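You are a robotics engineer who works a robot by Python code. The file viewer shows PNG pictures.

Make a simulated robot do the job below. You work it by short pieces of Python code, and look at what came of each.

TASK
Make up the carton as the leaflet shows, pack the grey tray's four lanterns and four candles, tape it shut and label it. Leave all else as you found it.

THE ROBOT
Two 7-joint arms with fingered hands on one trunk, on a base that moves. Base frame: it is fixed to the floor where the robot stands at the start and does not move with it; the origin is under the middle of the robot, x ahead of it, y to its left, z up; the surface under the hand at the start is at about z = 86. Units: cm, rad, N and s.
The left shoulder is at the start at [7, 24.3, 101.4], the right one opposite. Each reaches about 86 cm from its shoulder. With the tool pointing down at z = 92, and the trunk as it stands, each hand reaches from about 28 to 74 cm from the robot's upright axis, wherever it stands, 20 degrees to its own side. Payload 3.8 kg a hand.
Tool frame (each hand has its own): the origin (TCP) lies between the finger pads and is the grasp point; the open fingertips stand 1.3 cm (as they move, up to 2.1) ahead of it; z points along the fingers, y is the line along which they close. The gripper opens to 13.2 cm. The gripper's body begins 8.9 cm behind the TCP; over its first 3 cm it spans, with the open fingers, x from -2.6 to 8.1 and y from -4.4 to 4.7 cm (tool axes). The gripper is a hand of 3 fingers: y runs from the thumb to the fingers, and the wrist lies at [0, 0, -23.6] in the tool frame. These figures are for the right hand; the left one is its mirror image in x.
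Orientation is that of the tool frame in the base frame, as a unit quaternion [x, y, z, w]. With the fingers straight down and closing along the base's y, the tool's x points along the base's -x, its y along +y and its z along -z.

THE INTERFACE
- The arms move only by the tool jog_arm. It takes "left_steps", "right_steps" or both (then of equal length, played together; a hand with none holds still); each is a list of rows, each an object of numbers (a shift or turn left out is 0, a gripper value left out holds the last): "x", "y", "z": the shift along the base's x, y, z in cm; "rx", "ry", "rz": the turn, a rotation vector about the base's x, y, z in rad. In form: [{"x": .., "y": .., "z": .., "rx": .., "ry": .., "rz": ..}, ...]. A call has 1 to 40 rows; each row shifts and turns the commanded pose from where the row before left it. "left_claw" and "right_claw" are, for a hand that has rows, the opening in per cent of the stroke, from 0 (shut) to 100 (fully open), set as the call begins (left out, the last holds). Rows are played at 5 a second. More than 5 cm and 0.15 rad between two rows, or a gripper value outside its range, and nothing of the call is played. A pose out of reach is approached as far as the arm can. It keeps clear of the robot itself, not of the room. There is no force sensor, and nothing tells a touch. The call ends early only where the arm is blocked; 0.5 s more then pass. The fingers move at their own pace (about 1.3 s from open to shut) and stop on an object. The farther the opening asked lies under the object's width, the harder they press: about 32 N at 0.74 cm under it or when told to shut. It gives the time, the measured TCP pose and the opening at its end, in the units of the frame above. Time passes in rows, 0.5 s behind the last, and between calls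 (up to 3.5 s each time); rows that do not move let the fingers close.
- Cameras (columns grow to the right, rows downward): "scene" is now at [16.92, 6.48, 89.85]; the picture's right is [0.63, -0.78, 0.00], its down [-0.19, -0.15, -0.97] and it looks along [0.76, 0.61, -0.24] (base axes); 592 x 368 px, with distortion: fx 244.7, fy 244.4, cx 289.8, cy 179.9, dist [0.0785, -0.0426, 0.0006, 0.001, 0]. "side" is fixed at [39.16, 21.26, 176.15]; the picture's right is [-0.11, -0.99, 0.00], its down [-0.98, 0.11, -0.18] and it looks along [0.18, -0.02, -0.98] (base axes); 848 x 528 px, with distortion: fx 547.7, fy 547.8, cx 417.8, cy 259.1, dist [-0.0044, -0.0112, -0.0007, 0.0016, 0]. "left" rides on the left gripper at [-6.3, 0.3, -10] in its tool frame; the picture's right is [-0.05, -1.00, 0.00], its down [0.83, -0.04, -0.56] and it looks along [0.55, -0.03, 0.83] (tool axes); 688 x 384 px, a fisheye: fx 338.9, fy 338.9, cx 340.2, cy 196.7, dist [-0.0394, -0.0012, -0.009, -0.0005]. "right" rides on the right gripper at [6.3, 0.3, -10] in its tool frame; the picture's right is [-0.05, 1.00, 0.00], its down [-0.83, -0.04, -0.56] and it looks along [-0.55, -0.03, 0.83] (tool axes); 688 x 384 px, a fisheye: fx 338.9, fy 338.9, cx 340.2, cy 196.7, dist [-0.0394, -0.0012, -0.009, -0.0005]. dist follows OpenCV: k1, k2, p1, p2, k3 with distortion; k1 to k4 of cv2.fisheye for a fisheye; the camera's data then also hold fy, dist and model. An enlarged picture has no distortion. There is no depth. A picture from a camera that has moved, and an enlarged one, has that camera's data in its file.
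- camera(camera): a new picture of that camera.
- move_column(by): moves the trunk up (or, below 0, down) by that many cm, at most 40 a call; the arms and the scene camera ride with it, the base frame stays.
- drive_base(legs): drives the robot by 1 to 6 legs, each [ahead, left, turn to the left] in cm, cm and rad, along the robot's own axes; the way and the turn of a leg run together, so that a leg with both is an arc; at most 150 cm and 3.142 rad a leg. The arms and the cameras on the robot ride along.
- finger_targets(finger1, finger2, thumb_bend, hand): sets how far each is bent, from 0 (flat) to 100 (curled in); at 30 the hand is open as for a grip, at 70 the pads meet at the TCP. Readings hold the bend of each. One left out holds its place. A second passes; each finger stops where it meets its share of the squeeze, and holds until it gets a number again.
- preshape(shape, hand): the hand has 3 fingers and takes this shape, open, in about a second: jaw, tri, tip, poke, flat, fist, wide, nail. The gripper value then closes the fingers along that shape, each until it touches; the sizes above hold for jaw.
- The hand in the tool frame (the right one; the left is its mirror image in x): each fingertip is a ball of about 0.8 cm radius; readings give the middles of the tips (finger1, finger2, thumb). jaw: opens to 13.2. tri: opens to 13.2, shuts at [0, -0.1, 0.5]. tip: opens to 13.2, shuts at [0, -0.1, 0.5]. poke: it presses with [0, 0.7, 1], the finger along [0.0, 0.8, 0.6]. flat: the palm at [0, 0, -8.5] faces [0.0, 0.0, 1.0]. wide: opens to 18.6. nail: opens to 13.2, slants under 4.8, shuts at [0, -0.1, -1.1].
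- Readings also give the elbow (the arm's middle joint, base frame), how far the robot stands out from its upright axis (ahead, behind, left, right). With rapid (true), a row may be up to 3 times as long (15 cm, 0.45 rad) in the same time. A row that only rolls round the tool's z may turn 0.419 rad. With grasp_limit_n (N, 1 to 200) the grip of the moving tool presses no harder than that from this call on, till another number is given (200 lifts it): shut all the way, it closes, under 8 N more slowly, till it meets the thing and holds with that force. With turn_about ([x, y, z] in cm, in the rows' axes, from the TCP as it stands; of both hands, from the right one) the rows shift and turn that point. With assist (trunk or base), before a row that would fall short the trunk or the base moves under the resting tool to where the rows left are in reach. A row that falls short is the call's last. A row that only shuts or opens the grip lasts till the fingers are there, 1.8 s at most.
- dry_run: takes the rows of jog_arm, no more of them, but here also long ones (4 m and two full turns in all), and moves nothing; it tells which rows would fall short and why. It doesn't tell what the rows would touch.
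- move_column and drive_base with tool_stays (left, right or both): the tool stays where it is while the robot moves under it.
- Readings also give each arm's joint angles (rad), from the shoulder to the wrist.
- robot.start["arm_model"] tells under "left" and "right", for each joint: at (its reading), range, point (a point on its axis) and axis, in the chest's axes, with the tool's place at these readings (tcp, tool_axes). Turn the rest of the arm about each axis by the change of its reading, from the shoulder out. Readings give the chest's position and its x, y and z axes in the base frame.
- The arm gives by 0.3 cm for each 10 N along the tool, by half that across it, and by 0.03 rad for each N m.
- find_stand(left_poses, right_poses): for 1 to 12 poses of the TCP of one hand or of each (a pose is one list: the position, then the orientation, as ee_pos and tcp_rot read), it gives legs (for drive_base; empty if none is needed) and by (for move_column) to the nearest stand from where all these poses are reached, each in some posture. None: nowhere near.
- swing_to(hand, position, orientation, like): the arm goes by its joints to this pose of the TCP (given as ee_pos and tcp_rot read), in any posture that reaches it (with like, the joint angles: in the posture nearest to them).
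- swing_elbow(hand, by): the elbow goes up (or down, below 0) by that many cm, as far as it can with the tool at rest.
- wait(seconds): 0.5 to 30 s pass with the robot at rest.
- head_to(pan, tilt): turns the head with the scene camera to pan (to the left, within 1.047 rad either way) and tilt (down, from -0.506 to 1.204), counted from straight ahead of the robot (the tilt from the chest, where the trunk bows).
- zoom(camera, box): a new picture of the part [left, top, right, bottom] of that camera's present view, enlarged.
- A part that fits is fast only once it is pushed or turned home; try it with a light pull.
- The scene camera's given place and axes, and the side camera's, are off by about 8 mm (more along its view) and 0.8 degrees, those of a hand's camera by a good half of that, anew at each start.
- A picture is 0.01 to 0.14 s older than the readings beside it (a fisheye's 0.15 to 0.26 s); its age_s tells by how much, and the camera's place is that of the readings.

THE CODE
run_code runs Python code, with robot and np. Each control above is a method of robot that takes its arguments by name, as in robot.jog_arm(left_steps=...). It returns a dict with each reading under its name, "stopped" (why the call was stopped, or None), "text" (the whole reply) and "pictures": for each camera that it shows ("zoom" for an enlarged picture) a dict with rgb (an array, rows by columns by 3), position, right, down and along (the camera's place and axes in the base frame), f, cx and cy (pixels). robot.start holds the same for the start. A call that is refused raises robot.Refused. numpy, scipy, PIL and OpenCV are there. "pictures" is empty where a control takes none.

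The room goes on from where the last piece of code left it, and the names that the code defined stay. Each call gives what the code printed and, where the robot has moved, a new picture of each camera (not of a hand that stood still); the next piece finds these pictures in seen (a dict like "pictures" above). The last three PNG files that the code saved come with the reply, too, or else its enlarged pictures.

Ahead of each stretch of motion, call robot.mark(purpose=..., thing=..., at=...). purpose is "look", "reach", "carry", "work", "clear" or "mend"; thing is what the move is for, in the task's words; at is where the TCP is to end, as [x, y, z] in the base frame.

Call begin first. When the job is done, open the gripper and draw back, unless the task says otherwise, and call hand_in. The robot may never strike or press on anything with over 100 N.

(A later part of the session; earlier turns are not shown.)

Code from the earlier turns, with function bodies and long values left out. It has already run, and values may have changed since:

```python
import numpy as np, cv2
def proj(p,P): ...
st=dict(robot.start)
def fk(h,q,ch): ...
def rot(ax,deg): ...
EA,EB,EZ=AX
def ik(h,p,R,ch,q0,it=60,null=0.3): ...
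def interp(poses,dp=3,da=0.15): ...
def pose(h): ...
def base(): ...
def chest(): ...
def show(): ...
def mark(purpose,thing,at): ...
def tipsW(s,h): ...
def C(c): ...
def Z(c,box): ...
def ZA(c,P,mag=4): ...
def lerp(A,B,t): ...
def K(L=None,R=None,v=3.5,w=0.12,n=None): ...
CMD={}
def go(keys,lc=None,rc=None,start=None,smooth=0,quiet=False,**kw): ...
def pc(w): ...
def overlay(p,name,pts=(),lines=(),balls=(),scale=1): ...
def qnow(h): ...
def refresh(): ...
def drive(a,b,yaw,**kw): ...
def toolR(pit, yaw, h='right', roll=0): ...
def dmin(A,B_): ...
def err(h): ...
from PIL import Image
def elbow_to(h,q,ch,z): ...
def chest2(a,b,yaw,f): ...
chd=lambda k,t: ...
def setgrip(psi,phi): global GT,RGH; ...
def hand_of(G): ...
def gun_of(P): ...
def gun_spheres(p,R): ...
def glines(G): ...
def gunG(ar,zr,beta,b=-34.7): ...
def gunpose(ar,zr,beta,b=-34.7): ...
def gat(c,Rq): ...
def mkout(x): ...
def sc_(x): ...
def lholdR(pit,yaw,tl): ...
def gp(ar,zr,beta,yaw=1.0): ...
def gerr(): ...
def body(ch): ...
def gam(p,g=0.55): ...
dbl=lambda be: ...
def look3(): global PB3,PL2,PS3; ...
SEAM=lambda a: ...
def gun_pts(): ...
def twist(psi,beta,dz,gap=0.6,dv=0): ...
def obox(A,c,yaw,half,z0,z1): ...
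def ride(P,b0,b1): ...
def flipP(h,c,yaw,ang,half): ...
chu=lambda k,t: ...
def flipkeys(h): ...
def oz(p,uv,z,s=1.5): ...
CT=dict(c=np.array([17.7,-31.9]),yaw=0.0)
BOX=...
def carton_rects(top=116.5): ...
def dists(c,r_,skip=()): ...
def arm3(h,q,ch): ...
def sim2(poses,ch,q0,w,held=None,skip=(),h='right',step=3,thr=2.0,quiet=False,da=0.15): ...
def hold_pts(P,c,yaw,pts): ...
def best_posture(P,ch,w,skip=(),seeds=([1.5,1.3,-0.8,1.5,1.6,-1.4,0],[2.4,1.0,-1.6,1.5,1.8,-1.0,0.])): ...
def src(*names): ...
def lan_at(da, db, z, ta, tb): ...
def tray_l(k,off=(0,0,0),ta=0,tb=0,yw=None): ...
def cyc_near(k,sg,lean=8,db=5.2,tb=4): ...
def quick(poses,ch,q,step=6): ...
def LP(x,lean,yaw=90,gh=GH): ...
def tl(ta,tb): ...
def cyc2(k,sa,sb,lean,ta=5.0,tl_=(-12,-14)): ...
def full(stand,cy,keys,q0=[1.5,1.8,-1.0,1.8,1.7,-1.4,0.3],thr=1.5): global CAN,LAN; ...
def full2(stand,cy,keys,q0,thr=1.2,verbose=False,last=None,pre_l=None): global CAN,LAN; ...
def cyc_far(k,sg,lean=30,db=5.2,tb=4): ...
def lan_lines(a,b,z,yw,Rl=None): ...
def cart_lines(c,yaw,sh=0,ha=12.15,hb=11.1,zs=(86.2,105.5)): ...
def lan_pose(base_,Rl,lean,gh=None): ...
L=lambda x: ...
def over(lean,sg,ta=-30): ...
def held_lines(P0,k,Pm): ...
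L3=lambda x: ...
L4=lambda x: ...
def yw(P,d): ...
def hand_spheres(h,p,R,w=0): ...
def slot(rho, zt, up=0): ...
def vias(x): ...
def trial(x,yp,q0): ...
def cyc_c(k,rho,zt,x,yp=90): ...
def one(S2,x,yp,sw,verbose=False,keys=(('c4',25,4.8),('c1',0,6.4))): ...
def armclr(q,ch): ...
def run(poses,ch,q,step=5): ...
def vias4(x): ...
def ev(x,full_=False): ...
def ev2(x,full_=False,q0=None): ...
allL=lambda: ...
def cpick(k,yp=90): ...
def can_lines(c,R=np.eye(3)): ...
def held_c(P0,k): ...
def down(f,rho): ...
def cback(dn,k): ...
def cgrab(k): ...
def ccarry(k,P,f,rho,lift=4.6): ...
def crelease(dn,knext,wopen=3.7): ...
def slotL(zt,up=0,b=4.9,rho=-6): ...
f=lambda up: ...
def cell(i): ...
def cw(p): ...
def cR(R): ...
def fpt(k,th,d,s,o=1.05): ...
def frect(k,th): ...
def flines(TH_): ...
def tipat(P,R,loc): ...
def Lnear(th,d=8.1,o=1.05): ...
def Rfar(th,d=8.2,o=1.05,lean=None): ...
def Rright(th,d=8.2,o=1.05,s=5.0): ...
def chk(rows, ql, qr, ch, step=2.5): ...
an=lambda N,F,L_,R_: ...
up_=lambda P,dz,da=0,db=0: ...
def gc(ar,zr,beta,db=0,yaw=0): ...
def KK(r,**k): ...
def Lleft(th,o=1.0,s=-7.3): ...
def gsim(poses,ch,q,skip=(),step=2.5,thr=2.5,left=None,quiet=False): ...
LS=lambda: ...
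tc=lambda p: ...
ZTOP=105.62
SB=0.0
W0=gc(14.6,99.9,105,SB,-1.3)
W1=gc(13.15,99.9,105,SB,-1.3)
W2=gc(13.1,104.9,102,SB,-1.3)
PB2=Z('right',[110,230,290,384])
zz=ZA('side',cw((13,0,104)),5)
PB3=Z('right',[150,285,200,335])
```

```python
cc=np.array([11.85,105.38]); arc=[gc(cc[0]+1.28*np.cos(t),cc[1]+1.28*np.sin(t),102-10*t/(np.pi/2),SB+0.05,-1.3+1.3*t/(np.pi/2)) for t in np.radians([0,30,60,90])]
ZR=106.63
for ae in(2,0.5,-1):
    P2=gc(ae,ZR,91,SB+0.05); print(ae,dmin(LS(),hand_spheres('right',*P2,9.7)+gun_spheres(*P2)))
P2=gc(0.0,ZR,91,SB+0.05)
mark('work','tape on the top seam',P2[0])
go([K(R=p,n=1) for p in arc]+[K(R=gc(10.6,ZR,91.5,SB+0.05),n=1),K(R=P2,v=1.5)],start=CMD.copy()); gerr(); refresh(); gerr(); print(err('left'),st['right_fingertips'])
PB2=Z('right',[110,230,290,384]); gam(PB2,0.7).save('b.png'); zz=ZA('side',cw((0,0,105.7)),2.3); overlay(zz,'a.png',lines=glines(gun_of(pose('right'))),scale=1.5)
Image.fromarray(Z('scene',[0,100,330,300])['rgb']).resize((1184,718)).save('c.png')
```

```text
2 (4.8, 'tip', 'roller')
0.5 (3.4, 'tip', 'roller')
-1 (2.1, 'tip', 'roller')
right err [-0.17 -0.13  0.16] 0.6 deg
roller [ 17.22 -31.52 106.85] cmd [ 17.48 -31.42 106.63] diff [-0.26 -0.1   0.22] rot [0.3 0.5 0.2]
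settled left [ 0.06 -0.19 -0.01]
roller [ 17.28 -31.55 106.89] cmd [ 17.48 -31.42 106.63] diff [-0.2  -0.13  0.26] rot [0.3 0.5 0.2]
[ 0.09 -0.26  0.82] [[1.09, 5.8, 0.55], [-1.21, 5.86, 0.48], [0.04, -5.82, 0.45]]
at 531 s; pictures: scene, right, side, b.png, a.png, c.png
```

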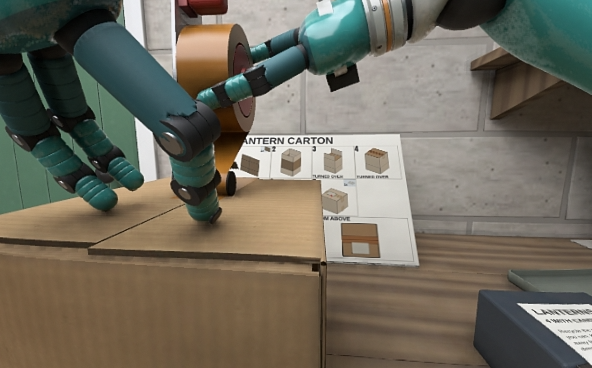

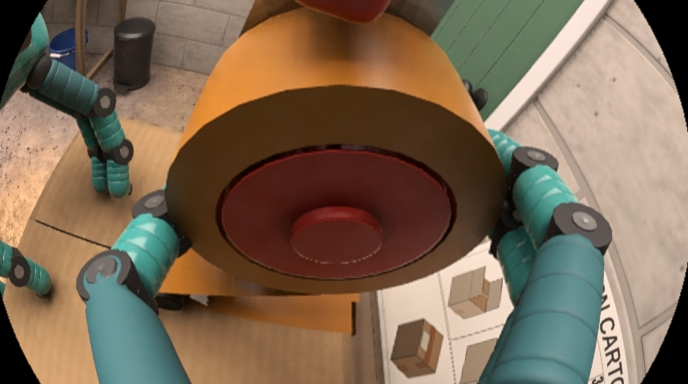

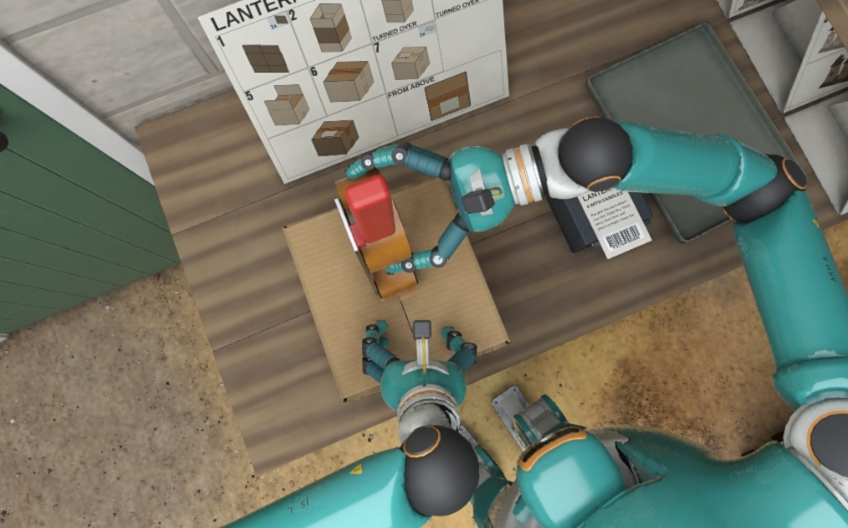

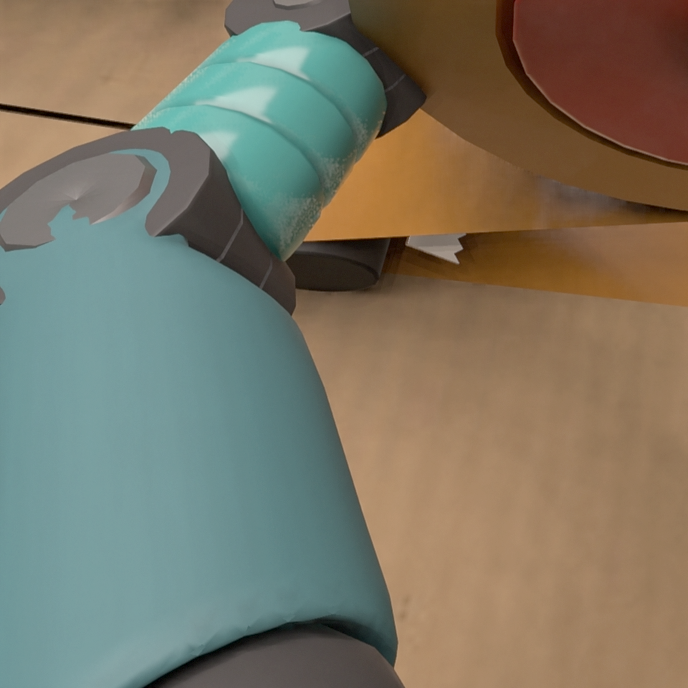

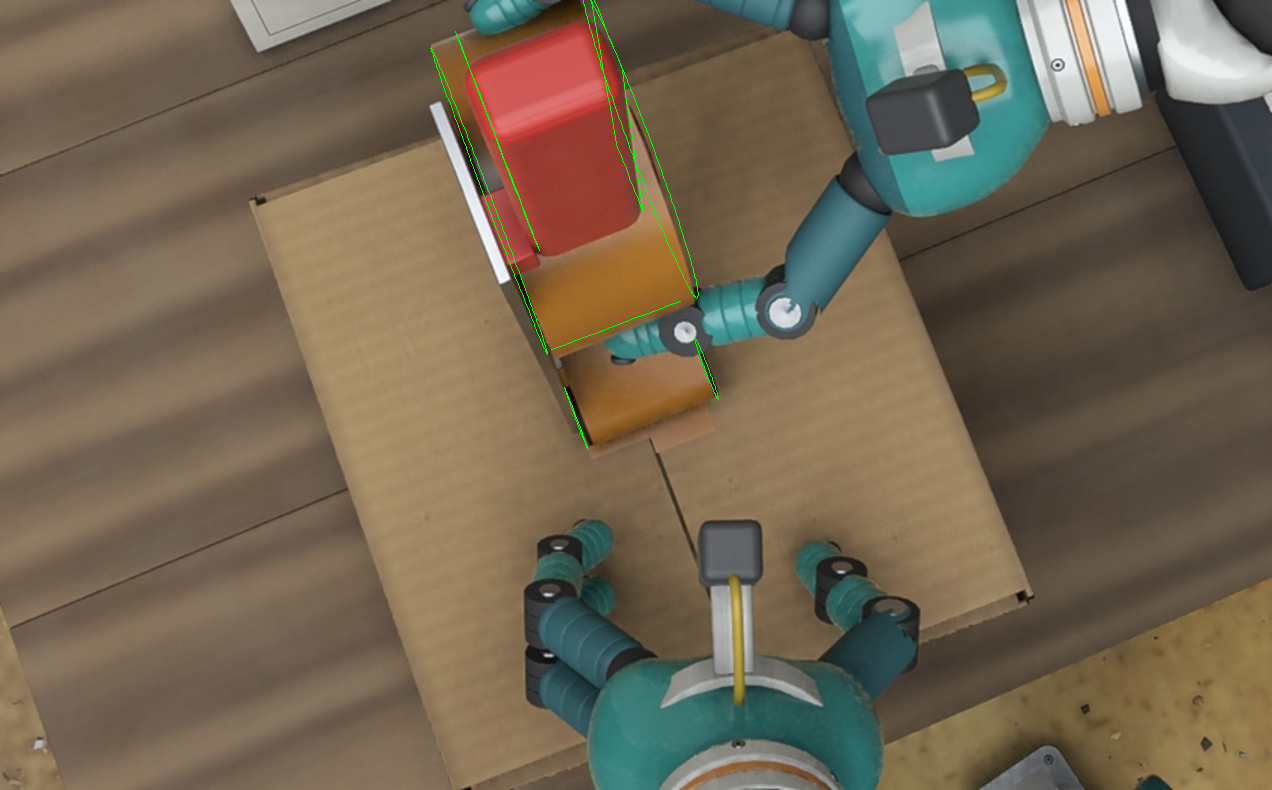

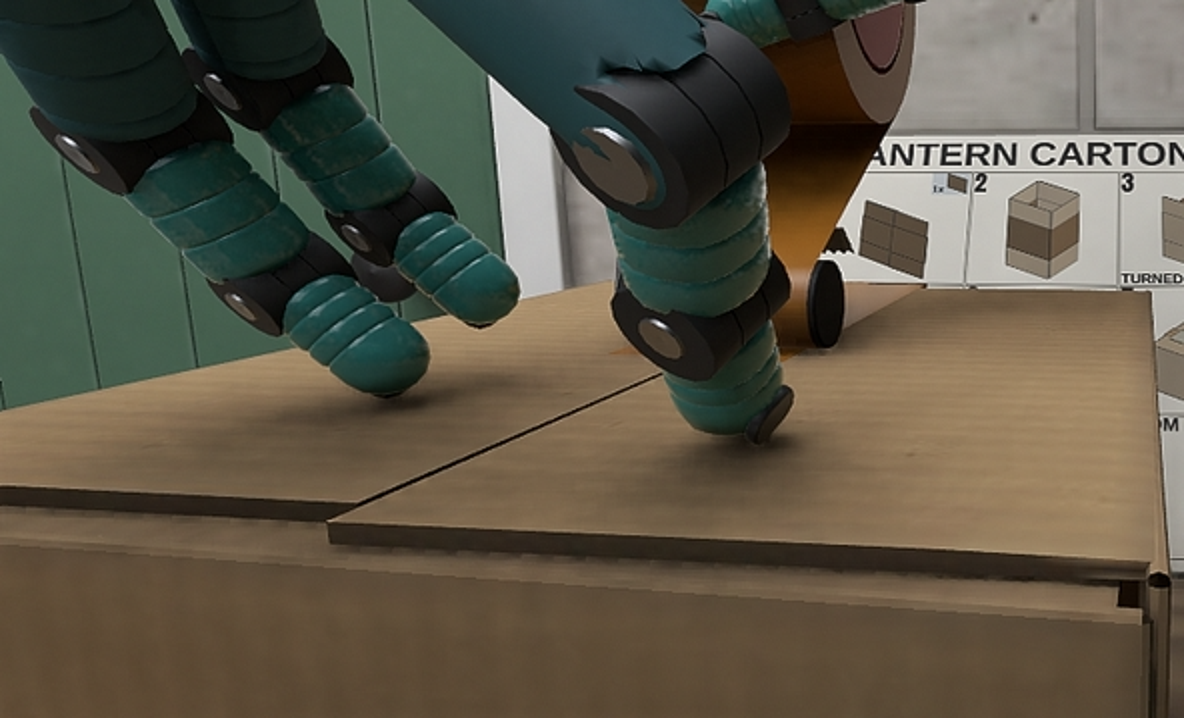

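```python
RLp=cR(toolR(50,-45,'left')); tips0=np.array([[-1.2,0,0.28],[1.2,0,0.28],[0,0.22,0.12]]); T_=tips0@RLp.T; lo0=T_[:,2].argmin(); print(T_)
LP_=(cw((-5.5,8.0,ZTOP+0.8-0.55))-T_[lo0],RLp); L0=CMD['left']
lpath=[L0,(L0[0]+[-0.6,0.2,3.0],L0[1]),(LP_[0]+[-1.5,-1.5,3.6],lerp(L0,LP_,0.75)[1]),(LP_[0]+[0,0,1.6],RLp),LP_]
RS=hand_spheres('right',*pose('right'),9.7)+gun_spheres(*pose('right'))
print([float(dmin(hand_spheres('left',p,R,7 if i<3 else 3),RS)[0]) for i,(p,R) in enumerate(interp(lpath,dp=2))])
ql=qnow('left')
for p,R in interp(lpath,dp=2)[1:]: ql,e,m=ik('left',p,R,chest(),ql,it=6,null=0)
print(ql.round(2),m)
def drive_sim(h,P,q,S0,S1_,f0=0,f1=0):
    mm=9;me=0
    for t in np.linspace(0,1,12)[1:]:
        q,e,m=ik(h,*P,chest2(*(np.array(S0)+(np.array(S1_)-S0)*t),f0+(f1-f0)*t),q,it=6,null=0); mm=min(mm,m); me=max(me,e)
    return q,round(mm,2),round(me,1)
SA=cw((-12.15,0,98.7)); Rc_=rot(EZ,CT['yaw']-1.3); TW=[(25,43,-4.8),(50,48,-3.6),(72,58,-3.5),(88,70,-5.0)]
ncc=np.array([-11.9,105.35]); bn=np.array(base())
for PM,S3 in ((gc(-6,ZR,70),(-54,-37,-3)),(gc(-7.5,ZR,62),(-55,-37,-3)),(gc(-6,ZR,70),(-53,-42,-8))):
    print('==',S3); q=gsim([pose('right'),PM],chest(),qnow('right'),skip=('carton',),left=hand_spheres('left',*LP_,0))
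    q,mm,me=drive_sim('right',PM,q,bn,S3); q2,m2,e2=drive_sim('left',LP_,ql,bn,S3); print('drive',q.round(2),mm,me,'left',q2.round(2),m2,e2)
    c3=chest2(*S3,0); LS_=hand_spheres('left',*LP_,0)+arm3('left',q2,c3)
    near=[PM,gc(-11.9,ZR,52),gc(-13.18,105.35,26),gc(-13.1,98.7,24)]+[hand_of(twist(*t)[0]) for t in TW]
    q=gsim(near,c3,q,skip=('carton',),left=LS_,thr=4)
```

```text
[[ 0.76 -0.79  0.56]
 [-0.51  0.53 -0.99]
 [ 0.21  0.1  -0.09]]
[2.8, 3.3, 4.1, 4.2, 4.4, 4.6, 5.1, 5.0, 5.2, 4.9]
[ 1.3   1.32 -0.93  2.21  1.61 -0.97  1.73] 0.3050601931708159
== (-54, -37, -3)
[ 13.5 -32.  118.4] [ 0.99  0.88 -0.51  2.37  0.96 -0.87  1.25] m 0.14 e 0.0 [ 10. -80. 109.] {}
drive [ 1.51  0.37 -0.52  0.7   1.99 -1.05 -0.36] 0.22 0.0 left [ 1.45  0.98 -1.    1.33  1.61 -1.05  1.44] 0.35 0.0
[  3.8 -31.8 118.4] [ 1.21  0.59 -0.58  1.49  1.79 -0.73 -0.19] m 0.85 e 0.0 [-24. -72. 109.] {'left': (2.7, 'plate', 'f')}
[ -2.5 -31.7 115.2] [ 0.96  0.61 -0.57  1.8   1.62 -0.52 -0.52] m 0.71 e 0.0 [-28. -75. 103.] {'left': (3.7, 'blade', 'f')}
[ -2.7 -31.7 108.3] [ 0.82  0.53 -0.57  1.75  1.72 -0.52 -0.83] m 0.72 e 0.0 [-31. -73.  98.] {}
[ -1.4 -29.5 105.3] [ 0.61  0.14 -0.47  1.94  0.42 -0.76  0.27] m 0.54 e 0.0 [-37. -63.  91.] {}
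[ -1.  -28.4 106.8] [ 0.46 -0.35 -0.47  1.93 -0.4  -0.91  0.48] m 0.06 e 0.0 [-43. -48.  90.] {'body': (3.8, 'wrist', 'head')}
[  0.1 -29.5 107.1] [ 0.61 -0.4  -0.57  1.74 -0.91 -1.16  1.1 ] m 0.00 e 0.0 [-40. -46.  93.] {'body': (3.7, 'wrist', 'head'), 'left': (3.0, 'handle', 'wrist')}
[  1.  -31.8 105.5] [ 0.73 -0.4  -0.57  1.57 -1.06 -1.38  1.52] m 0.00 e 0.0 [-38. -45.  95.] {'left': (2.1, 'plate', 'f')}
== (-55, -37, -3)
[ 10.3 -32.  118.6] [ 0.99  0.85 -0.54  2.49  0.79 -0.94  1.28] m 0.02 e 0.0 [ 10. -79. 108.] {}
drive [ 1.41  0.47 -0.59  0.98  2.   -0.91 -0.36] 0.1 0.0 left [ 1.46  0.95 -1.    1.27  1.62 -1.06  1.41] 0.36 0.0
[  3.8 -31.8 118.4] [ 1.25  0.61 -0.63  1.44  1.87 -0.7  -0.25] m 0.90 e 0.0 [-25. -72. 110.] {'left': (2.7, 'plate', 'f')}
[ -2.5 -31.7 115.2] [ 1.    0.63 -0.61  1.76  1.71 -0.49 -0.58] m 0.75 e 0.0 [-29. -75. 104.] {'left': (3.7, 'blade', 'f')}
[ -2.7 -31.7 108.3] [ 0.85  0.54 -0.59  1.71  1.79 -0.5  -0.88] m 0.76 e 0.0 [-32. -74.  99.] {}
[ -1.4 -29.5 105.3] [ 0.64  0.16 -0.47  1.91  0.43 -0.74  0.29] m 0.56 e 0.0 [-37. -63.  91.] {}
[ -1.  -28.4 106.8] [ 0.5  -0.33 -0.46  1.9  -0.39 -0.9   0.51] m 0.08 e 0.0 [-43. -49.  91.] {}
[  0.1 -29.5 107.1] [ 0.64 -0.4  -0.54  1.71 -0.9  -1.14  1.11] m 0.00 e 0.0 [-41. -46.  93.] {'left': (3.0, 'handle', 'wrist')}
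[  1.  -31.8 105.5] [ 0.76 -0.4  -0.54  1.54 -1.05 -1.36  1.53] m 0.00 e 0.0 [-38. -45.  95.] {'left': (2.1, 'plate', 'f')}
== (-53, -42, -8)
[ 13.5 -32.  118.4] [ 0.99  0.88 -0.51  2.37  0.96 -0.87  1.25] m 0.14 e 0.0 [ 10. -80. 109.] {}
drive [ 1.67  0.14 -0.51  0.39  2.01 -1.05 -0.5 ] 0.23 0.0 left [ 1.32  1.24 -0.95  1.48  1.69 -1.03  1.41] 0.35 0.0
[  3.8 -31.8 118.4] [ 1.31  0.41 -0.67  1.39  1.74 -0.68 -0.17] m 0.64 e 0.0 [-24. -73. 110.] {'left': (2.7, 'plate', 'f')}
[ -2.5 -31.7 115.2] [ 1.09  0.45 -0.72  1.71  1.53 -0.46 -0.45] m 0.80 e 0.0 [-27. -76. 104.] {'left': (3.7, 'blade', 'f')}
[ -2.7 -31.7 108.3] [ 0.95  0.4  -0.73  1.66  1.65 -0.44 -0.78] m 0.80 e 0.0 [-30. -75.  99.] {}
[ -1.4 -29.5 105.3] [ 0.66 -0.05 -0.55  1.82  0.33 -0.75  0.24] m 0.35 e 0.0 [-37. -63.  91.] {}
[ -1.  -28.4 106.8] [ 0.54 -0.4  -0.62  1.76 -0.52 -0.89  0.67] m 0.00 e 0.0 [-42. -52.  92.] {}
[  0.1 -29.5 107.1] [ 0.8  -0.4  -0.74  1.54 -0.87 -1.28  1.33] m 0.00 e 0.0 [-37. -51.  96.] {'left': (3.0, 'handle', 'wrist')}
[  1.  -31.8 105.5] [ 0.97 -0.4  -0.76  1.35 -0.89 -1.53  1.76] m 0.00 e 0.0 [-34. -50.  99.] {'left': (2.1, 'plate', 'f')}
at 531 s; pictures: none, as the robot has not moved
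```

```python
PM=gc(-6,ZR,70); q0=gsim([pose('right'),PM],chest(),qnow('right'),quiet=True)
for S3,f_ in (((-55,-36,-3),0),((-56,-33,0),0),((-55,-34,0),0.72)):
  for dz in(0,8,14):
    q,mm,me=drive_sim('right',PM,q0,bn,S3,0,f_); q2,m2,e2=drive_sim('left',LP_,ql,bn,S3,0,f_); c3=chest2(*S3,f_)
    P_=gc(-11.9,ZR,52); q=gsim([PM,P_],c3,q,quiet=True)
    if dz: q=elbow_to('right',q,c3,fk('right',q,c3)[2][3][2]+dz)
    near=[P_,gc(-13.18,105.35,26),gc(-13.1,98.7,24)]+[hand_of(twist(*t)[0]) for t in TW]; o=[]
    for A,B_ in zip(near[:-1],near[1:]):
        q,m_,e_=quick([A,B_],c3,q,1.5); S=arm3('right',q,c3)[:-2]+hand_spheres('right',*B_,9.7)+gun_spheres(*B_)
        o.append('%.2f/%.1f/%s/%.0f'%(m_,e_,fk('right',q,c3)[2][3].round().astype(int).tolist(),dmin(S,body(c3)[:3])[0]))
    print(S3,f_,dz,'drv',mm,me,m2,e2,o)
```

```text
(-55, -36, -3) 0 0 drv 0.22 0.0 0.36 0.0 ['0.75/0.0/[-29, -73, 103]/15', '0.76/0.0/[-32, -72, 98]/12', '0.58/0.0/[-37, -63, 91]/10', '0.09/0.0/[-43, -48, 90]/-0', '0.00/0.0/[-41, -45, 93]/-2', '0.00/0.0/[-39, -44, 95]/-1']
(-55, -36, -3) 0 8 drv 0.22 0.0 0.36 0.0 ['0.51/0.0/[-28, -78, 110]/15', '0.68/0.0/[-30, -76, 104]/12', '0.17/0.0/[-24, -73, 118]/12', '0.00/0.5/[-27, -65, 102]/5', '0.09/0.0/[-27, -57, 101]/3', '0.24/0.0/[-28, -53, 100]/3']
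(-55, -36, -3) 0 14 drv 0.22 0.0 0.36 0.0 ['0.03/0.0/[-28, -78, 113]/15', '0.22/0.0/[-29, -77, 107]/12', '0.02/0.0/[-26, -74, 111]/12', '0.00/1.0/[-27, -66, 102]/5', '0.08/0.0/[-27, -57, 101]/3', '0.24/0.0/[-28, -53, 100]/3']
(-56, -33, 0) 0 0 drv 0.22 0.0 0.36 0.0 ['0.73/0.0/[-31, -72, 102]/16', '0.74/0.0/[-33, -71, 98]/12', '0.54/0.0/[-37, -63, 92]/13', '0.21/0.0/[-42, -48, 90]/3', '0.00/0.0/[-43, -42, 92]/-1', '0.00/0.0/[-41, -41, 93]/-1']
(-56, -33, 0) 0 8 drv 0.22 0.0 0.36 0.0 ['0.47/0.0/[-30, -76, 110]/16', '0.61/0.0/[-32, -75, 104]/12', '0.19/0.0/[-26, -73, 117]/14', '0.00/2.9/[-27, -67, 103]/6', '0.04/0.0/[-26, -57, 101]/5', '0.17/0.0/[-27, -53, 100]/6']
(-56, -33, 0) 0 14 drv 0.22 0.0 0.36 0.0 ['0.03/0.0/[-29, -77, 113]/16', '0.18/0.0/[-31, -76, 107]/12', '0.01/0.0/[-28, -74, 111]/14', '0.00/2.3/[-28, -66, 101]/6', '0.06/0.0/[-27, -57, 100]/5', '0.22/0.0/[-28, -53, 99]/5']
(-55, -34, 0) 0.72 0 drv 0.2 0.0 0.35 0.0 ['0.49/0.0/[-22, -75, 97]/18', '0.46/0.0/[-25, -76, 93]/15', '0.25/0.0/[-24, -66, 86]/13', '0.23/0.0/[-23, -55, 86]/8', '0.21/0.0/[-23, -48, 88]/6', '0.12/0.0/[-24, -45, 88]/5']
(-55, -34, 0) 0.72 8 drv 0.2 0.0 0.35 0.0 ['0.48/0.0/[-24, -80, 109]/18', '0.44/0.0/[-24, -80, 104]/15', '0.00/1.9/[-22, -70, 125]/13', '0.00/6.8/[-26, -58, 133]/8', '0.00/16.7/[-25, -66, 131]/8', '0.00/14.5/[-17, -52, 97]/9']
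(-55, -34, 0) 0.72 14 drv 0.2 0.0 0.35 0.0 ['0.29/0.0/[-25, -80, 112]/18', '0.44/0.0/[-24, -81, 106]/15', '0.00/0.0/[-22, -70, 125]/13', '0.00/6.8/[-26, -58, 133]/8', '0.00/16.7/[-25, -66, 131]/8', '0.00/14.5/[-17, -52, 97]/9']
at 531 s; pictures: none, as the robot has not moved
```

```python
mark('reach','carton',LP_[0])
go([K(L=lpath[1],v=1.5)],start=CMD.copy())
go([K(L=lpath[2],v=2,w=0.12),K(L=lpath[3],v=1.5),K(L=LP_,v=0.6)],lc=0,start=CMD.copy(),smooth=1)
refresh(); gerr(); print(err('left'),tipsW(st,'left'),st['left_fingertips'])
Image.fromarray(Z('scene',[0,100,330,300])['rgb']).resize((1184,718)).save('c.png')
if 0.15<err('left')[2]<1.0:
    PM=gc(-6,ZR,70,SB+0.1); mark('work','tape on the top seam',PM[0])
    go([K(R=PM,v=1.4,w=0.07)],start=CMD.copy()); refresh(); gerr()
zz=ZA('side',cw((0,0,105.7)),2.3); overlay(zz,'a.png',lines=glines(gun_of(pose('right'))),scale=1.5); show()
```

```text
left err [-0.02  0.08 -0.  ] 0.4 deg
left err [0.34 0.29 0.65] 1.4 deg
roller [ 17.06 -31.52 106.93] cmd [ 17.48 -31.42 106.63] diff [-0.42 -0.1   0.3 ] rot [0.5 0.9 0.3]
[0.36 0.28 0.6 ] [[ 14.97 -23.45 107.82]
 [ 13.95 -21.91 106.28]
 [ 12.09 -24.83 107.12]] [[-1.16, 1.51, 0.56], [1.23, 1.82, 0.54], [0.02, -1.53, 0.38]]
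right err [-0.34  0.08  0.04] 0.5 deg
settled left [ 0.02  0.08 -0.13]
settled right [ 0.09 -0.05  0.2 ]
roller [ 11.19 -31.16 106.88] cmd [ 11.48 -31.24 106.63] diff [-0.29  0.08  0.25] rot [0.3 0.2 0.4]
left [ 12.89 -23.56 107.18] z [ 0.46 -0.46 -0.76] y [0.72 0.7  0.01] w 0.01 q [ 1.29  1.32 -0.91  2.21  1.6  -0.98  1.73] elb [-17.98   9.11 121.79]
right [ 13.23 -31.92 118.65] z [ 0.25  0.94 -0.21] y [ 0.67 -0.01  0.74] w 9.79 q [ 1.    0.87 -0.51  2.38  0.96 -0.87  1.25] elb [  9.96 -80.25 108.45]
base [-25.75 -44.54  14.5 ] trunk [-48.2, -0.1] t 535.9
at 536 s; pictures: scene, right, left, side, c.png, a.png
```

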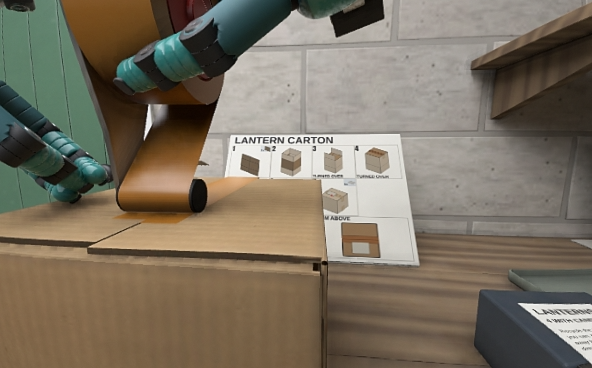

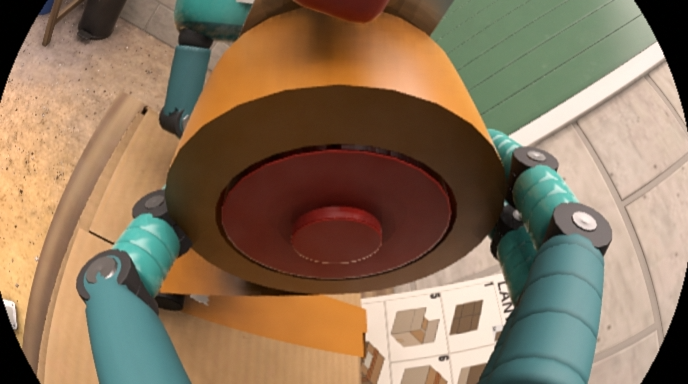

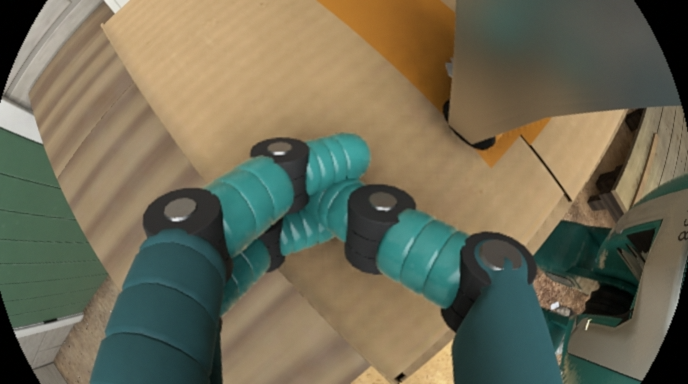

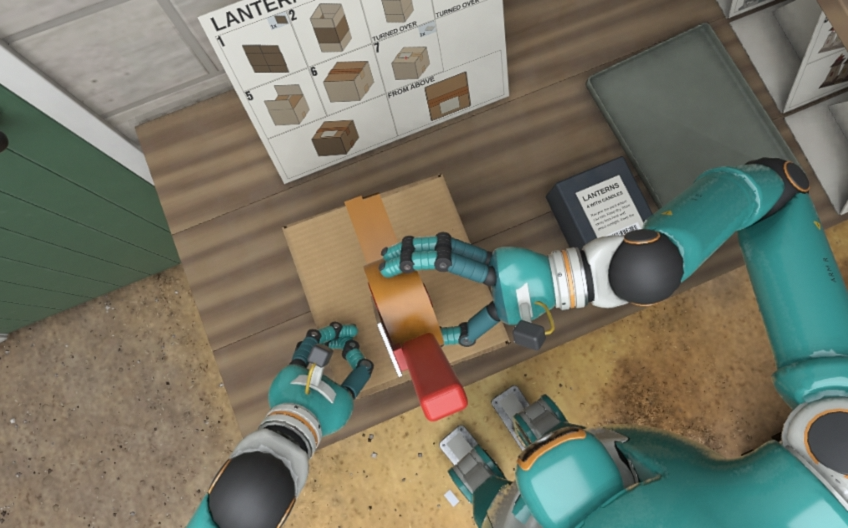

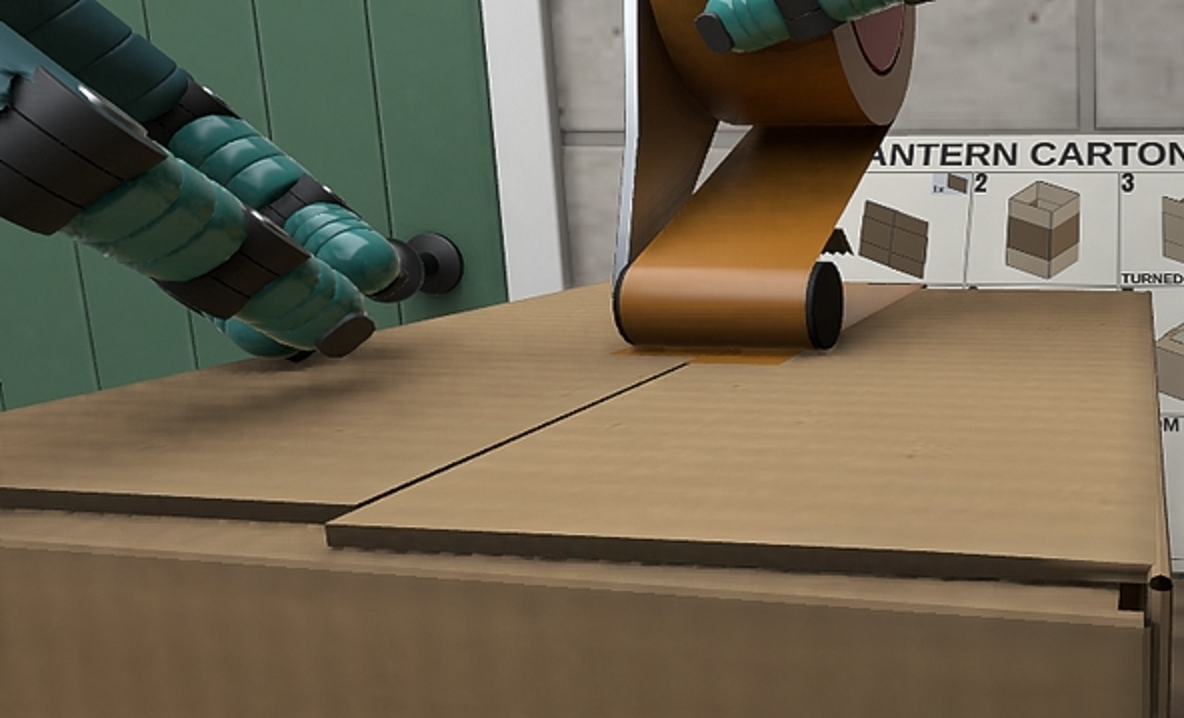

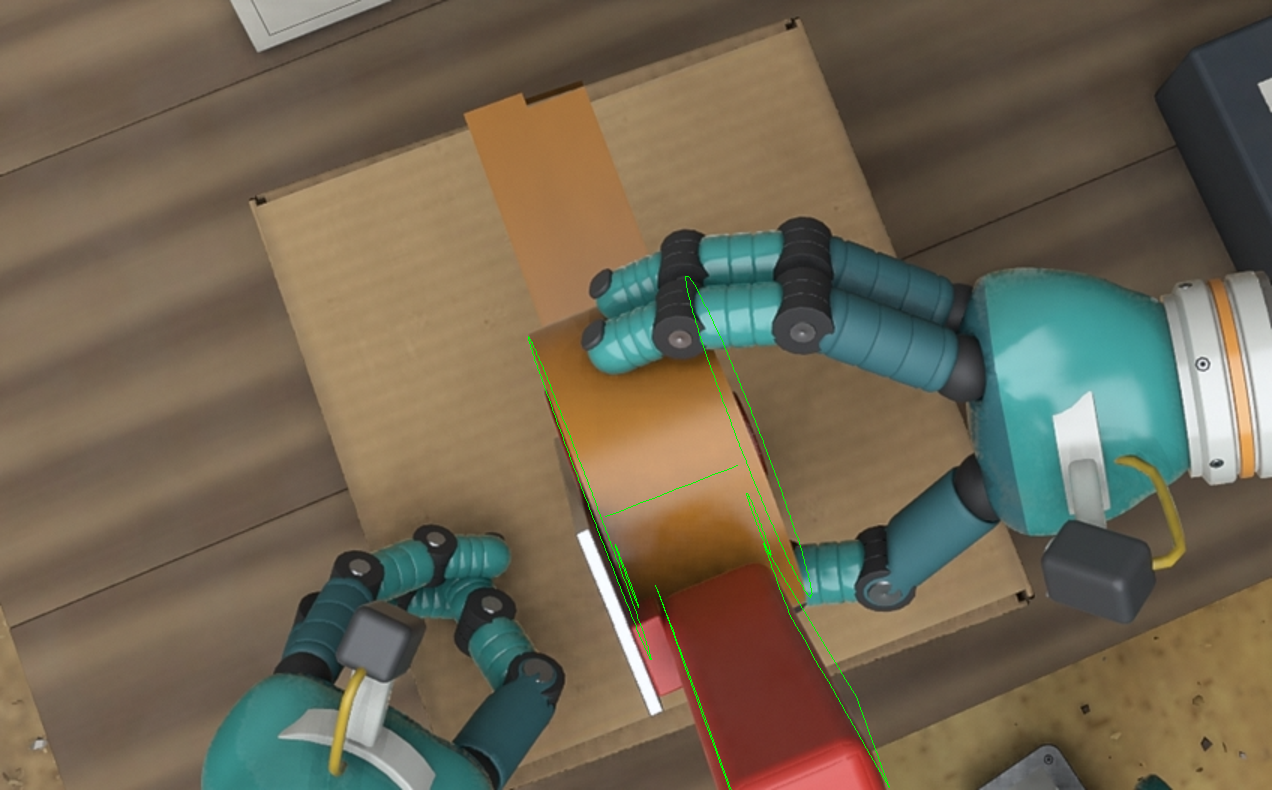

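```python
import time
show(); gerr(); print(err('left'))
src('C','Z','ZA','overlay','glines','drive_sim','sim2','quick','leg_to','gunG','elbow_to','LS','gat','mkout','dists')
print(BOX)
for c in ('scene','side','left','right'): C(c)
```

```text
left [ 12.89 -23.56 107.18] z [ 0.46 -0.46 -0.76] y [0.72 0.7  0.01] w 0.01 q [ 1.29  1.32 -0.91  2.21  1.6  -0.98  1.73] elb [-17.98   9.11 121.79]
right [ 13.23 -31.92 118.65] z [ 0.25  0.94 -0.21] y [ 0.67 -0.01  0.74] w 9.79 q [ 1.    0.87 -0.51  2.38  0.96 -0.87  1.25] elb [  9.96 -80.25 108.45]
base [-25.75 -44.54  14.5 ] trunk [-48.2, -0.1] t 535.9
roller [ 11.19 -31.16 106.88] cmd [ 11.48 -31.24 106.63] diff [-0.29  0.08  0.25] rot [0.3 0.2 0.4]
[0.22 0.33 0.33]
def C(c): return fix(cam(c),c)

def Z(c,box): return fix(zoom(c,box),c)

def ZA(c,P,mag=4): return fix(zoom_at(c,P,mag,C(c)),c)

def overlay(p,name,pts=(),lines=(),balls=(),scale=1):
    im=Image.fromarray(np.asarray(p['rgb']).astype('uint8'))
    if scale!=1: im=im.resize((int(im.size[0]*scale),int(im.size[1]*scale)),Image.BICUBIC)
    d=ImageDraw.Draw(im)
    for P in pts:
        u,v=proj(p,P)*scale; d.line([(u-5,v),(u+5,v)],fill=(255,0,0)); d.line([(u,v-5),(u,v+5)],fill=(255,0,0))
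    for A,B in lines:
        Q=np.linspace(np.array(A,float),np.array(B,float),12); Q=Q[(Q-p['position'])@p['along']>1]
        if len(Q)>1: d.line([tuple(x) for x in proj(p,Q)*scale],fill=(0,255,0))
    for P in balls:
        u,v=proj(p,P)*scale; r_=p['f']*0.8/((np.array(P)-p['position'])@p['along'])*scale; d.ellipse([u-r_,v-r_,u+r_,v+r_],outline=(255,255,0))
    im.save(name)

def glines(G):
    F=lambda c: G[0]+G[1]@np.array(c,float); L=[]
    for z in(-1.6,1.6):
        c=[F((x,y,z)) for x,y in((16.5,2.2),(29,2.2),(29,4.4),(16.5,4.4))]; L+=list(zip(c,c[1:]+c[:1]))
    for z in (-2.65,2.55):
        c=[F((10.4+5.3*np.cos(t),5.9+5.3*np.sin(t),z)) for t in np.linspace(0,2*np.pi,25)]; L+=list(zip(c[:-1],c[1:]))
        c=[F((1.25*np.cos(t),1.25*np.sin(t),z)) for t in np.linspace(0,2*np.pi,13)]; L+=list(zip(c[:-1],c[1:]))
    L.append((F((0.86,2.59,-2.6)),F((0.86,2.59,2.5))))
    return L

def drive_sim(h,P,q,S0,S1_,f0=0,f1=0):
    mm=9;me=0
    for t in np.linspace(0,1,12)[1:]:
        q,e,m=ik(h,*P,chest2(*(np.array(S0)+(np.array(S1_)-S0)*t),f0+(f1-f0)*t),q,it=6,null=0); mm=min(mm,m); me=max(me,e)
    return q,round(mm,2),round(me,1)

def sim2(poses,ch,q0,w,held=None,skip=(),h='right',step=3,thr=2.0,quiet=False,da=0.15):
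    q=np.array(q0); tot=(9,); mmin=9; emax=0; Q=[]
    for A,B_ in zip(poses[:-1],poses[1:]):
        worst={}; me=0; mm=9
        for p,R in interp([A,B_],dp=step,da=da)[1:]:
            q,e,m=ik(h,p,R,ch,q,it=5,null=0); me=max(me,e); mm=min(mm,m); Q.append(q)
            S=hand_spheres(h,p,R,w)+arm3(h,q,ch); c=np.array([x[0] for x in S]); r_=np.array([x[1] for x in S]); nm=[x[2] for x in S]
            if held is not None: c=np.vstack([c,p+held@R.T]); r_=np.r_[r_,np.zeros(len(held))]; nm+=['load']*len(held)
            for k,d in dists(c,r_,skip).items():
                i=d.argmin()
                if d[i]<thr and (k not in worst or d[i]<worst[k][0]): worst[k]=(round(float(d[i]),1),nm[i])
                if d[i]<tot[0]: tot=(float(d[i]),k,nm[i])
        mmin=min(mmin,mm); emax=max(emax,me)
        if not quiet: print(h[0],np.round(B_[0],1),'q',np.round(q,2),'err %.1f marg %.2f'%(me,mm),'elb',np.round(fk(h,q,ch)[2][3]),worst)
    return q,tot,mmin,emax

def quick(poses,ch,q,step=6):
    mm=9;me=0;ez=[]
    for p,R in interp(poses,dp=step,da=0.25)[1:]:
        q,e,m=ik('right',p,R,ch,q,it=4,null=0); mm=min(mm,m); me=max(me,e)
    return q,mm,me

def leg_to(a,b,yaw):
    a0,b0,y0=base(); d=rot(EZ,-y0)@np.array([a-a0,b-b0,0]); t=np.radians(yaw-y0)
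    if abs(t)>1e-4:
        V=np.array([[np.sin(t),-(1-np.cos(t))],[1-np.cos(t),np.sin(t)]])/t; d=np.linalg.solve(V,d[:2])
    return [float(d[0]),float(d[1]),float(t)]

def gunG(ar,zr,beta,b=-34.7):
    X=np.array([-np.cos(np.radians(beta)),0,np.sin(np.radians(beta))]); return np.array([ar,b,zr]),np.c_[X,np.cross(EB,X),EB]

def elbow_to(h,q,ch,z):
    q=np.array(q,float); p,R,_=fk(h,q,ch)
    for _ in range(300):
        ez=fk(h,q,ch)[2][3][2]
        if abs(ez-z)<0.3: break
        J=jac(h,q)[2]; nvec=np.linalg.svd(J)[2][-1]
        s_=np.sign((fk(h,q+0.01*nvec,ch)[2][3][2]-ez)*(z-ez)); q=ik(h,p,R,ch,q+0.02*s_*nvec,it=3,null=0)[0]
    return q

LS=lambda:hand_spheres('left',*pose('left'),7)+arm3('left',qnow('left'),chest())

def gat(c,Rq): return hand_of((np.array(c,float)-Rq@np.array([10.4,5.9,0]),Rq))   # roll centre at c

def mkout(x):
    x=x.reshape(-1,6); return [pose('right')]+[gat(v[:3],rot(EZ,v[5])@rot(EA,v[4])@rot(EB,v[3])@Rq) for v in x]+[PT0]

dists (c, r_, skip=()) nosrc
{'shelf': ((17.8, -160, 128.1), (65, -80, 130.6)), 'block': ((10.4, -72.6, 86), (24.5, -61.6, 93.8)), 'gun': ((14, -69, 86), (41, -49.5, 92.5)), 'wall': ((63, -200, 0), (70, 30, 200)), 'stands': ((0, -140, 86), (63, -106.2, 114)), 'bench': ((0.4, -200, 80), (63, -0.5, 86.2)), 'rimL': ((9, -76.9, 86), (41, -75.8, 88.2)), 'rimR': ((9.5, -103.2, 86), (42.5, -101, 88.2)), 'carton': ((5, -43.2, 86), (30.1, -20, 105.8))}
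at 536 s; pictures: none, as the robot has not moved
```

```python
ZR=106.63
S0=base(); S1=(-55,-35,-2)
qR,mR,eR=drive_sim('right',CMD['right'],qnow('right'),S0,S1); qL,mL,eL=drive_sim('left',CMD['left'],qnow('left'),S0,S1)
print(qR.round(2),mR,eR,qL.round(2),mL,eL)
ch1=chest2(*S1,0)
LSx=hand_spheres('left',*pose('left'),7)+arm3('left',qL,ch1)
def arcp(t): # t 0..1
    an=np.radians(90*t); return gc(-11.9-1.28*np.sin(an),105.35+1.28*np.cos(an),52-26*t,0.1*(1-t),-1.3*t)
NE=[CMD['right'],gc(-11.9,ZR,52,0.1)]+[arcp(t) for t in(1/3,2/3,1)]+[gc(-13.1,98.7,24,0,-1.3)]
SA=cw((-12.15,0,98.7)); Rc_=rot(EZ,CT['yaw']-1.3)
TW=[(25,43,-4.8),(50,48,-3.6),(72,58,-3.5),(88,70,-5.0)]
TP=[hand_of(twist(*t)[0]) for t in TW]
for t in TW: print(twist(*t)[0][0].round(1),np.round(twist(*t)[1:],1))
q=gsim(NE,ch1,qR,skip=('carton',),left=LSx)
q2=gsim([NE[-1]]+TP,ch1,q,skip=('carton',),left=LSx)
p=C('side'); overlay(p,'a.png',lines=glines(gun_of(pose('right'))))
p=C('scene'); overlay(p,'b.png',scale=2)
p=C('left'); overlay(p,'c.png',scale=1.5)
```

```text
[ 1.51  0.4  -0.5   0.64  2.01 -1.09 -0.4 ] 0.22 0.0 [ 1.48  0.88 -1.    1.24  1.58 -1.06  1.43] 0.36 0.0
[  2.1 -30.5  93.9] [67.9  5.8  0.9]
[  1.1 -30.1  95.1] [71.6  5.7  2.7]
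[  0.9 -29.8  95.2] [51.   5.8  3.9]
[  1.7 -29.8  93.7] [21.5  6.4  3.7]
[  3.8 -31.7 118.4] [ 1.18  0.62 -0.53  1.47  1.83 -0.77 -0.24] m 0.88 e 0.0 [-25. -71. 109.] {'left': (0.7, 'roller', 'tip')}
[  1.4 -31.7 117.9] [ 1.1   0.65 -0.53  1.62  1.75 -0.68 -0.3 ] m 0.90 e 0.0 [-26. -72. 107.] {'left': (2.3, 'blade', 'f')}
[ -0.7 -31.6 116.8] [ 1.02  0.66 -0.53  1.73  1.68 -0.6  -0.39] m 0.78 e 0.0 [-28. -73. 105.] {}
[ -2.5 -31.5 115.2] [ 0.93  0.65 -0.53  1.81  1.64 -0.54 -0.54] m 0.71 e 0.0 [-30. -74. 103.] {}
[ -2.7 -31.5 108.3] [ 0.79  0.56 -0.52  1.76  1.73 -0.53 -0.84] m 0.72 e 0.0 [-33. -72.  98.] {}
[ -1.4 -29.5 105.3] [ 0.61  0.21 -0.43  1.95  0.48 -0.74  0.27] m 0.56 e 0.0 [-37. -63.  91.] {}
[ -1.  -28.4 106.8] [ 0.49 -0.28 -0.43  1.96 -0.34 -0.93  0.49] m 0.13 e 0.0 [-43. -48.  90.] {}
[  0.1 -29.5 107.1] [ 0.58 -0.4  -0.5   1.78 -0.89 -1.11  1.03] m 0.00 e 0.0 [-42. -44.  92.] {}
[  1.  -31.8 105.5] [ 0.69 -0.4  -0.5   1.62 -1.07 -1.31  1.46] m 0.00 e 0.0 [-39. -43.  94.] {'left': (0.8, 'plate', 'f')}
at 536 s; pictures: a.png, b.png, c.png
```

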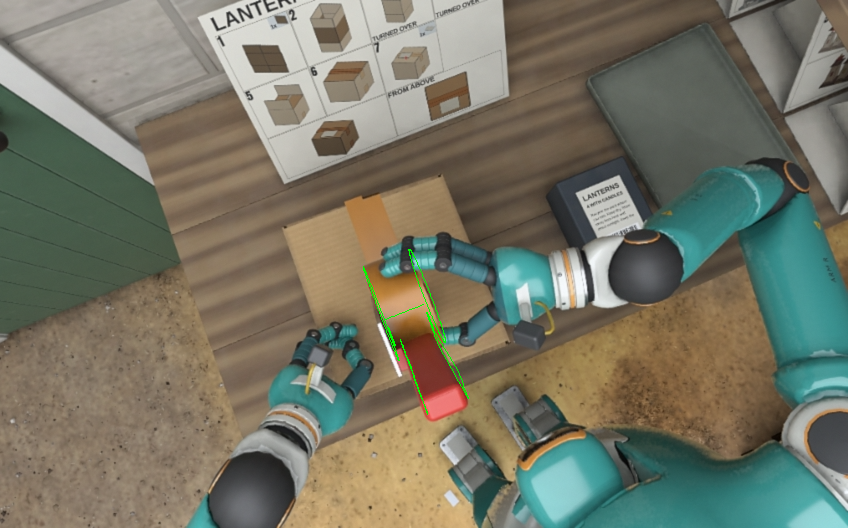

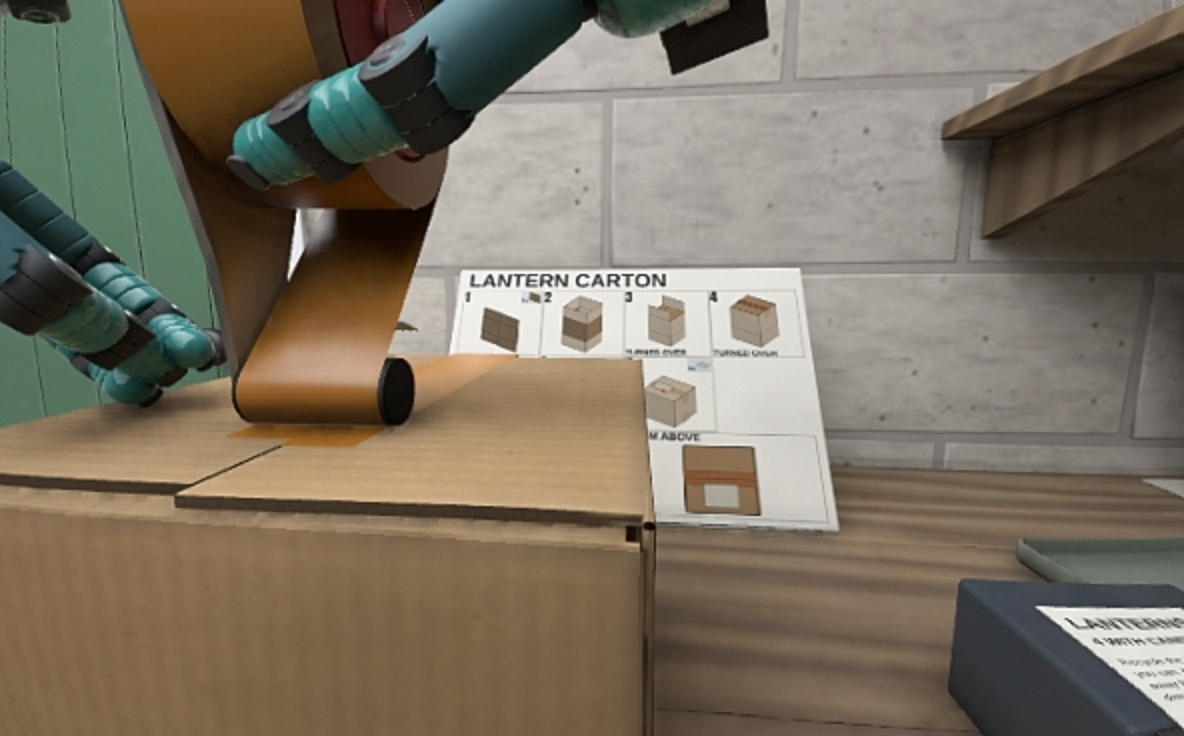

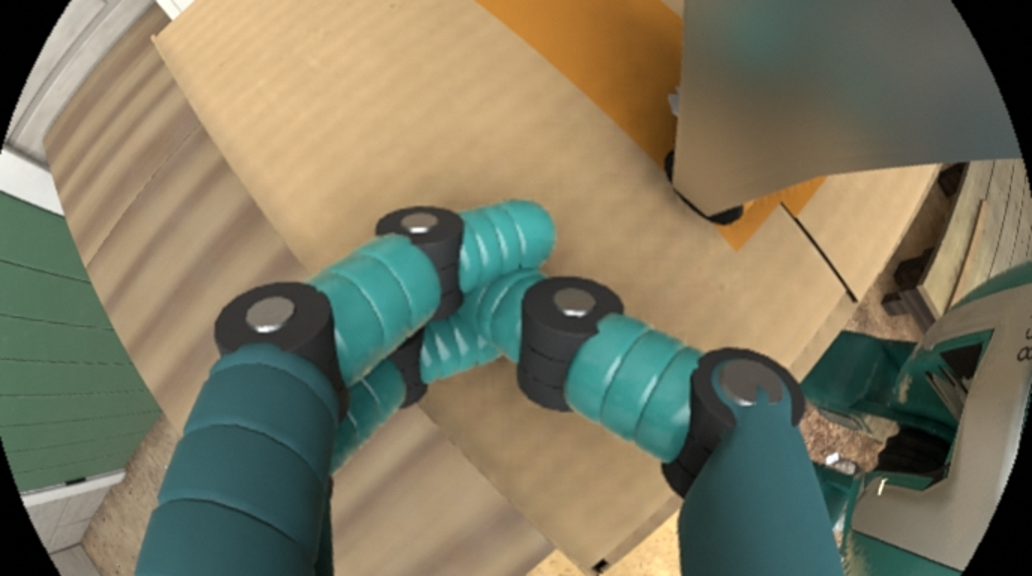

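```python
mark('work','tape gun: room for the near end of the tape',CMD['right'][0])
r=drive(-55,-35,-2,tool_stays='both'); print(r['stopped']); print(r['text'][:500])
refresh(); show(); gerr(); print(err('left'))
```

```text
base [-55.41 -34.63  -1.83]
None
time_s: 542.9
left_ee_pos: [41.83, 29.27, 107.31]
left_tcp_rot: [0.242, 0.907, -0.086, 0.335]
left_width: 0.01
left_shape: jaw
left_bend: [74.0, 72.0, 74.0]
left_fingertips: [[-1.11, 0.0, 0.28], [1.21, 0.47, 0.13], [-0.02, 0.53, -0.11]]
left_joint angles: [1.48, 0.881, -1.005, 1.216, 1.592, -1.056, 1.408]
left_elbow: [0.32, 44.87, 119.94]
right_ee_pos: [44.55, 21.49, 118.55]
right_tcp_rot: [0.258, 0.734, 0.586, -0.227]
right_width: 9.79
right_shape: jaw
right_bend: [40.0, 40.0, 41.0]
right_finge
settled left [-0.02 -0.1  -0.18]
settled right [0.06 0.08 0.23]
left [ 12.21 -23.44 107.13] z [ 0.46 -0.46 -0.76] y [0.72 0.7  0.01] w 0.01 q [ 1.48  0.88 -1.    1.22  1.59 -1.06  1.41] elb [-23.32   3.16 119.94]
right [ 12.75 -31.48 118.78] z [ 0.24  0.95 -0.21] y [ 0.67 -0.01  0.74] w 9.79 q [ 1.53  0.37 -0.45  0.56  1.97 -1.13 -0.45] elb [-21.54 -59.91 117.47]
base [-55.41 -34.63  -1.83] trunk [-48.2, 0.0] t 542.9
roller [ 10.76 -30.72 107.01] cmd [ 11.48 -31.24 106.63] diff [-0.72  0.51  0.38] rot [ 0.4 -0.1  1.2]
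[-0.45  0.45  0.28]
at 543 s; pictures: scene, right, left, side
```

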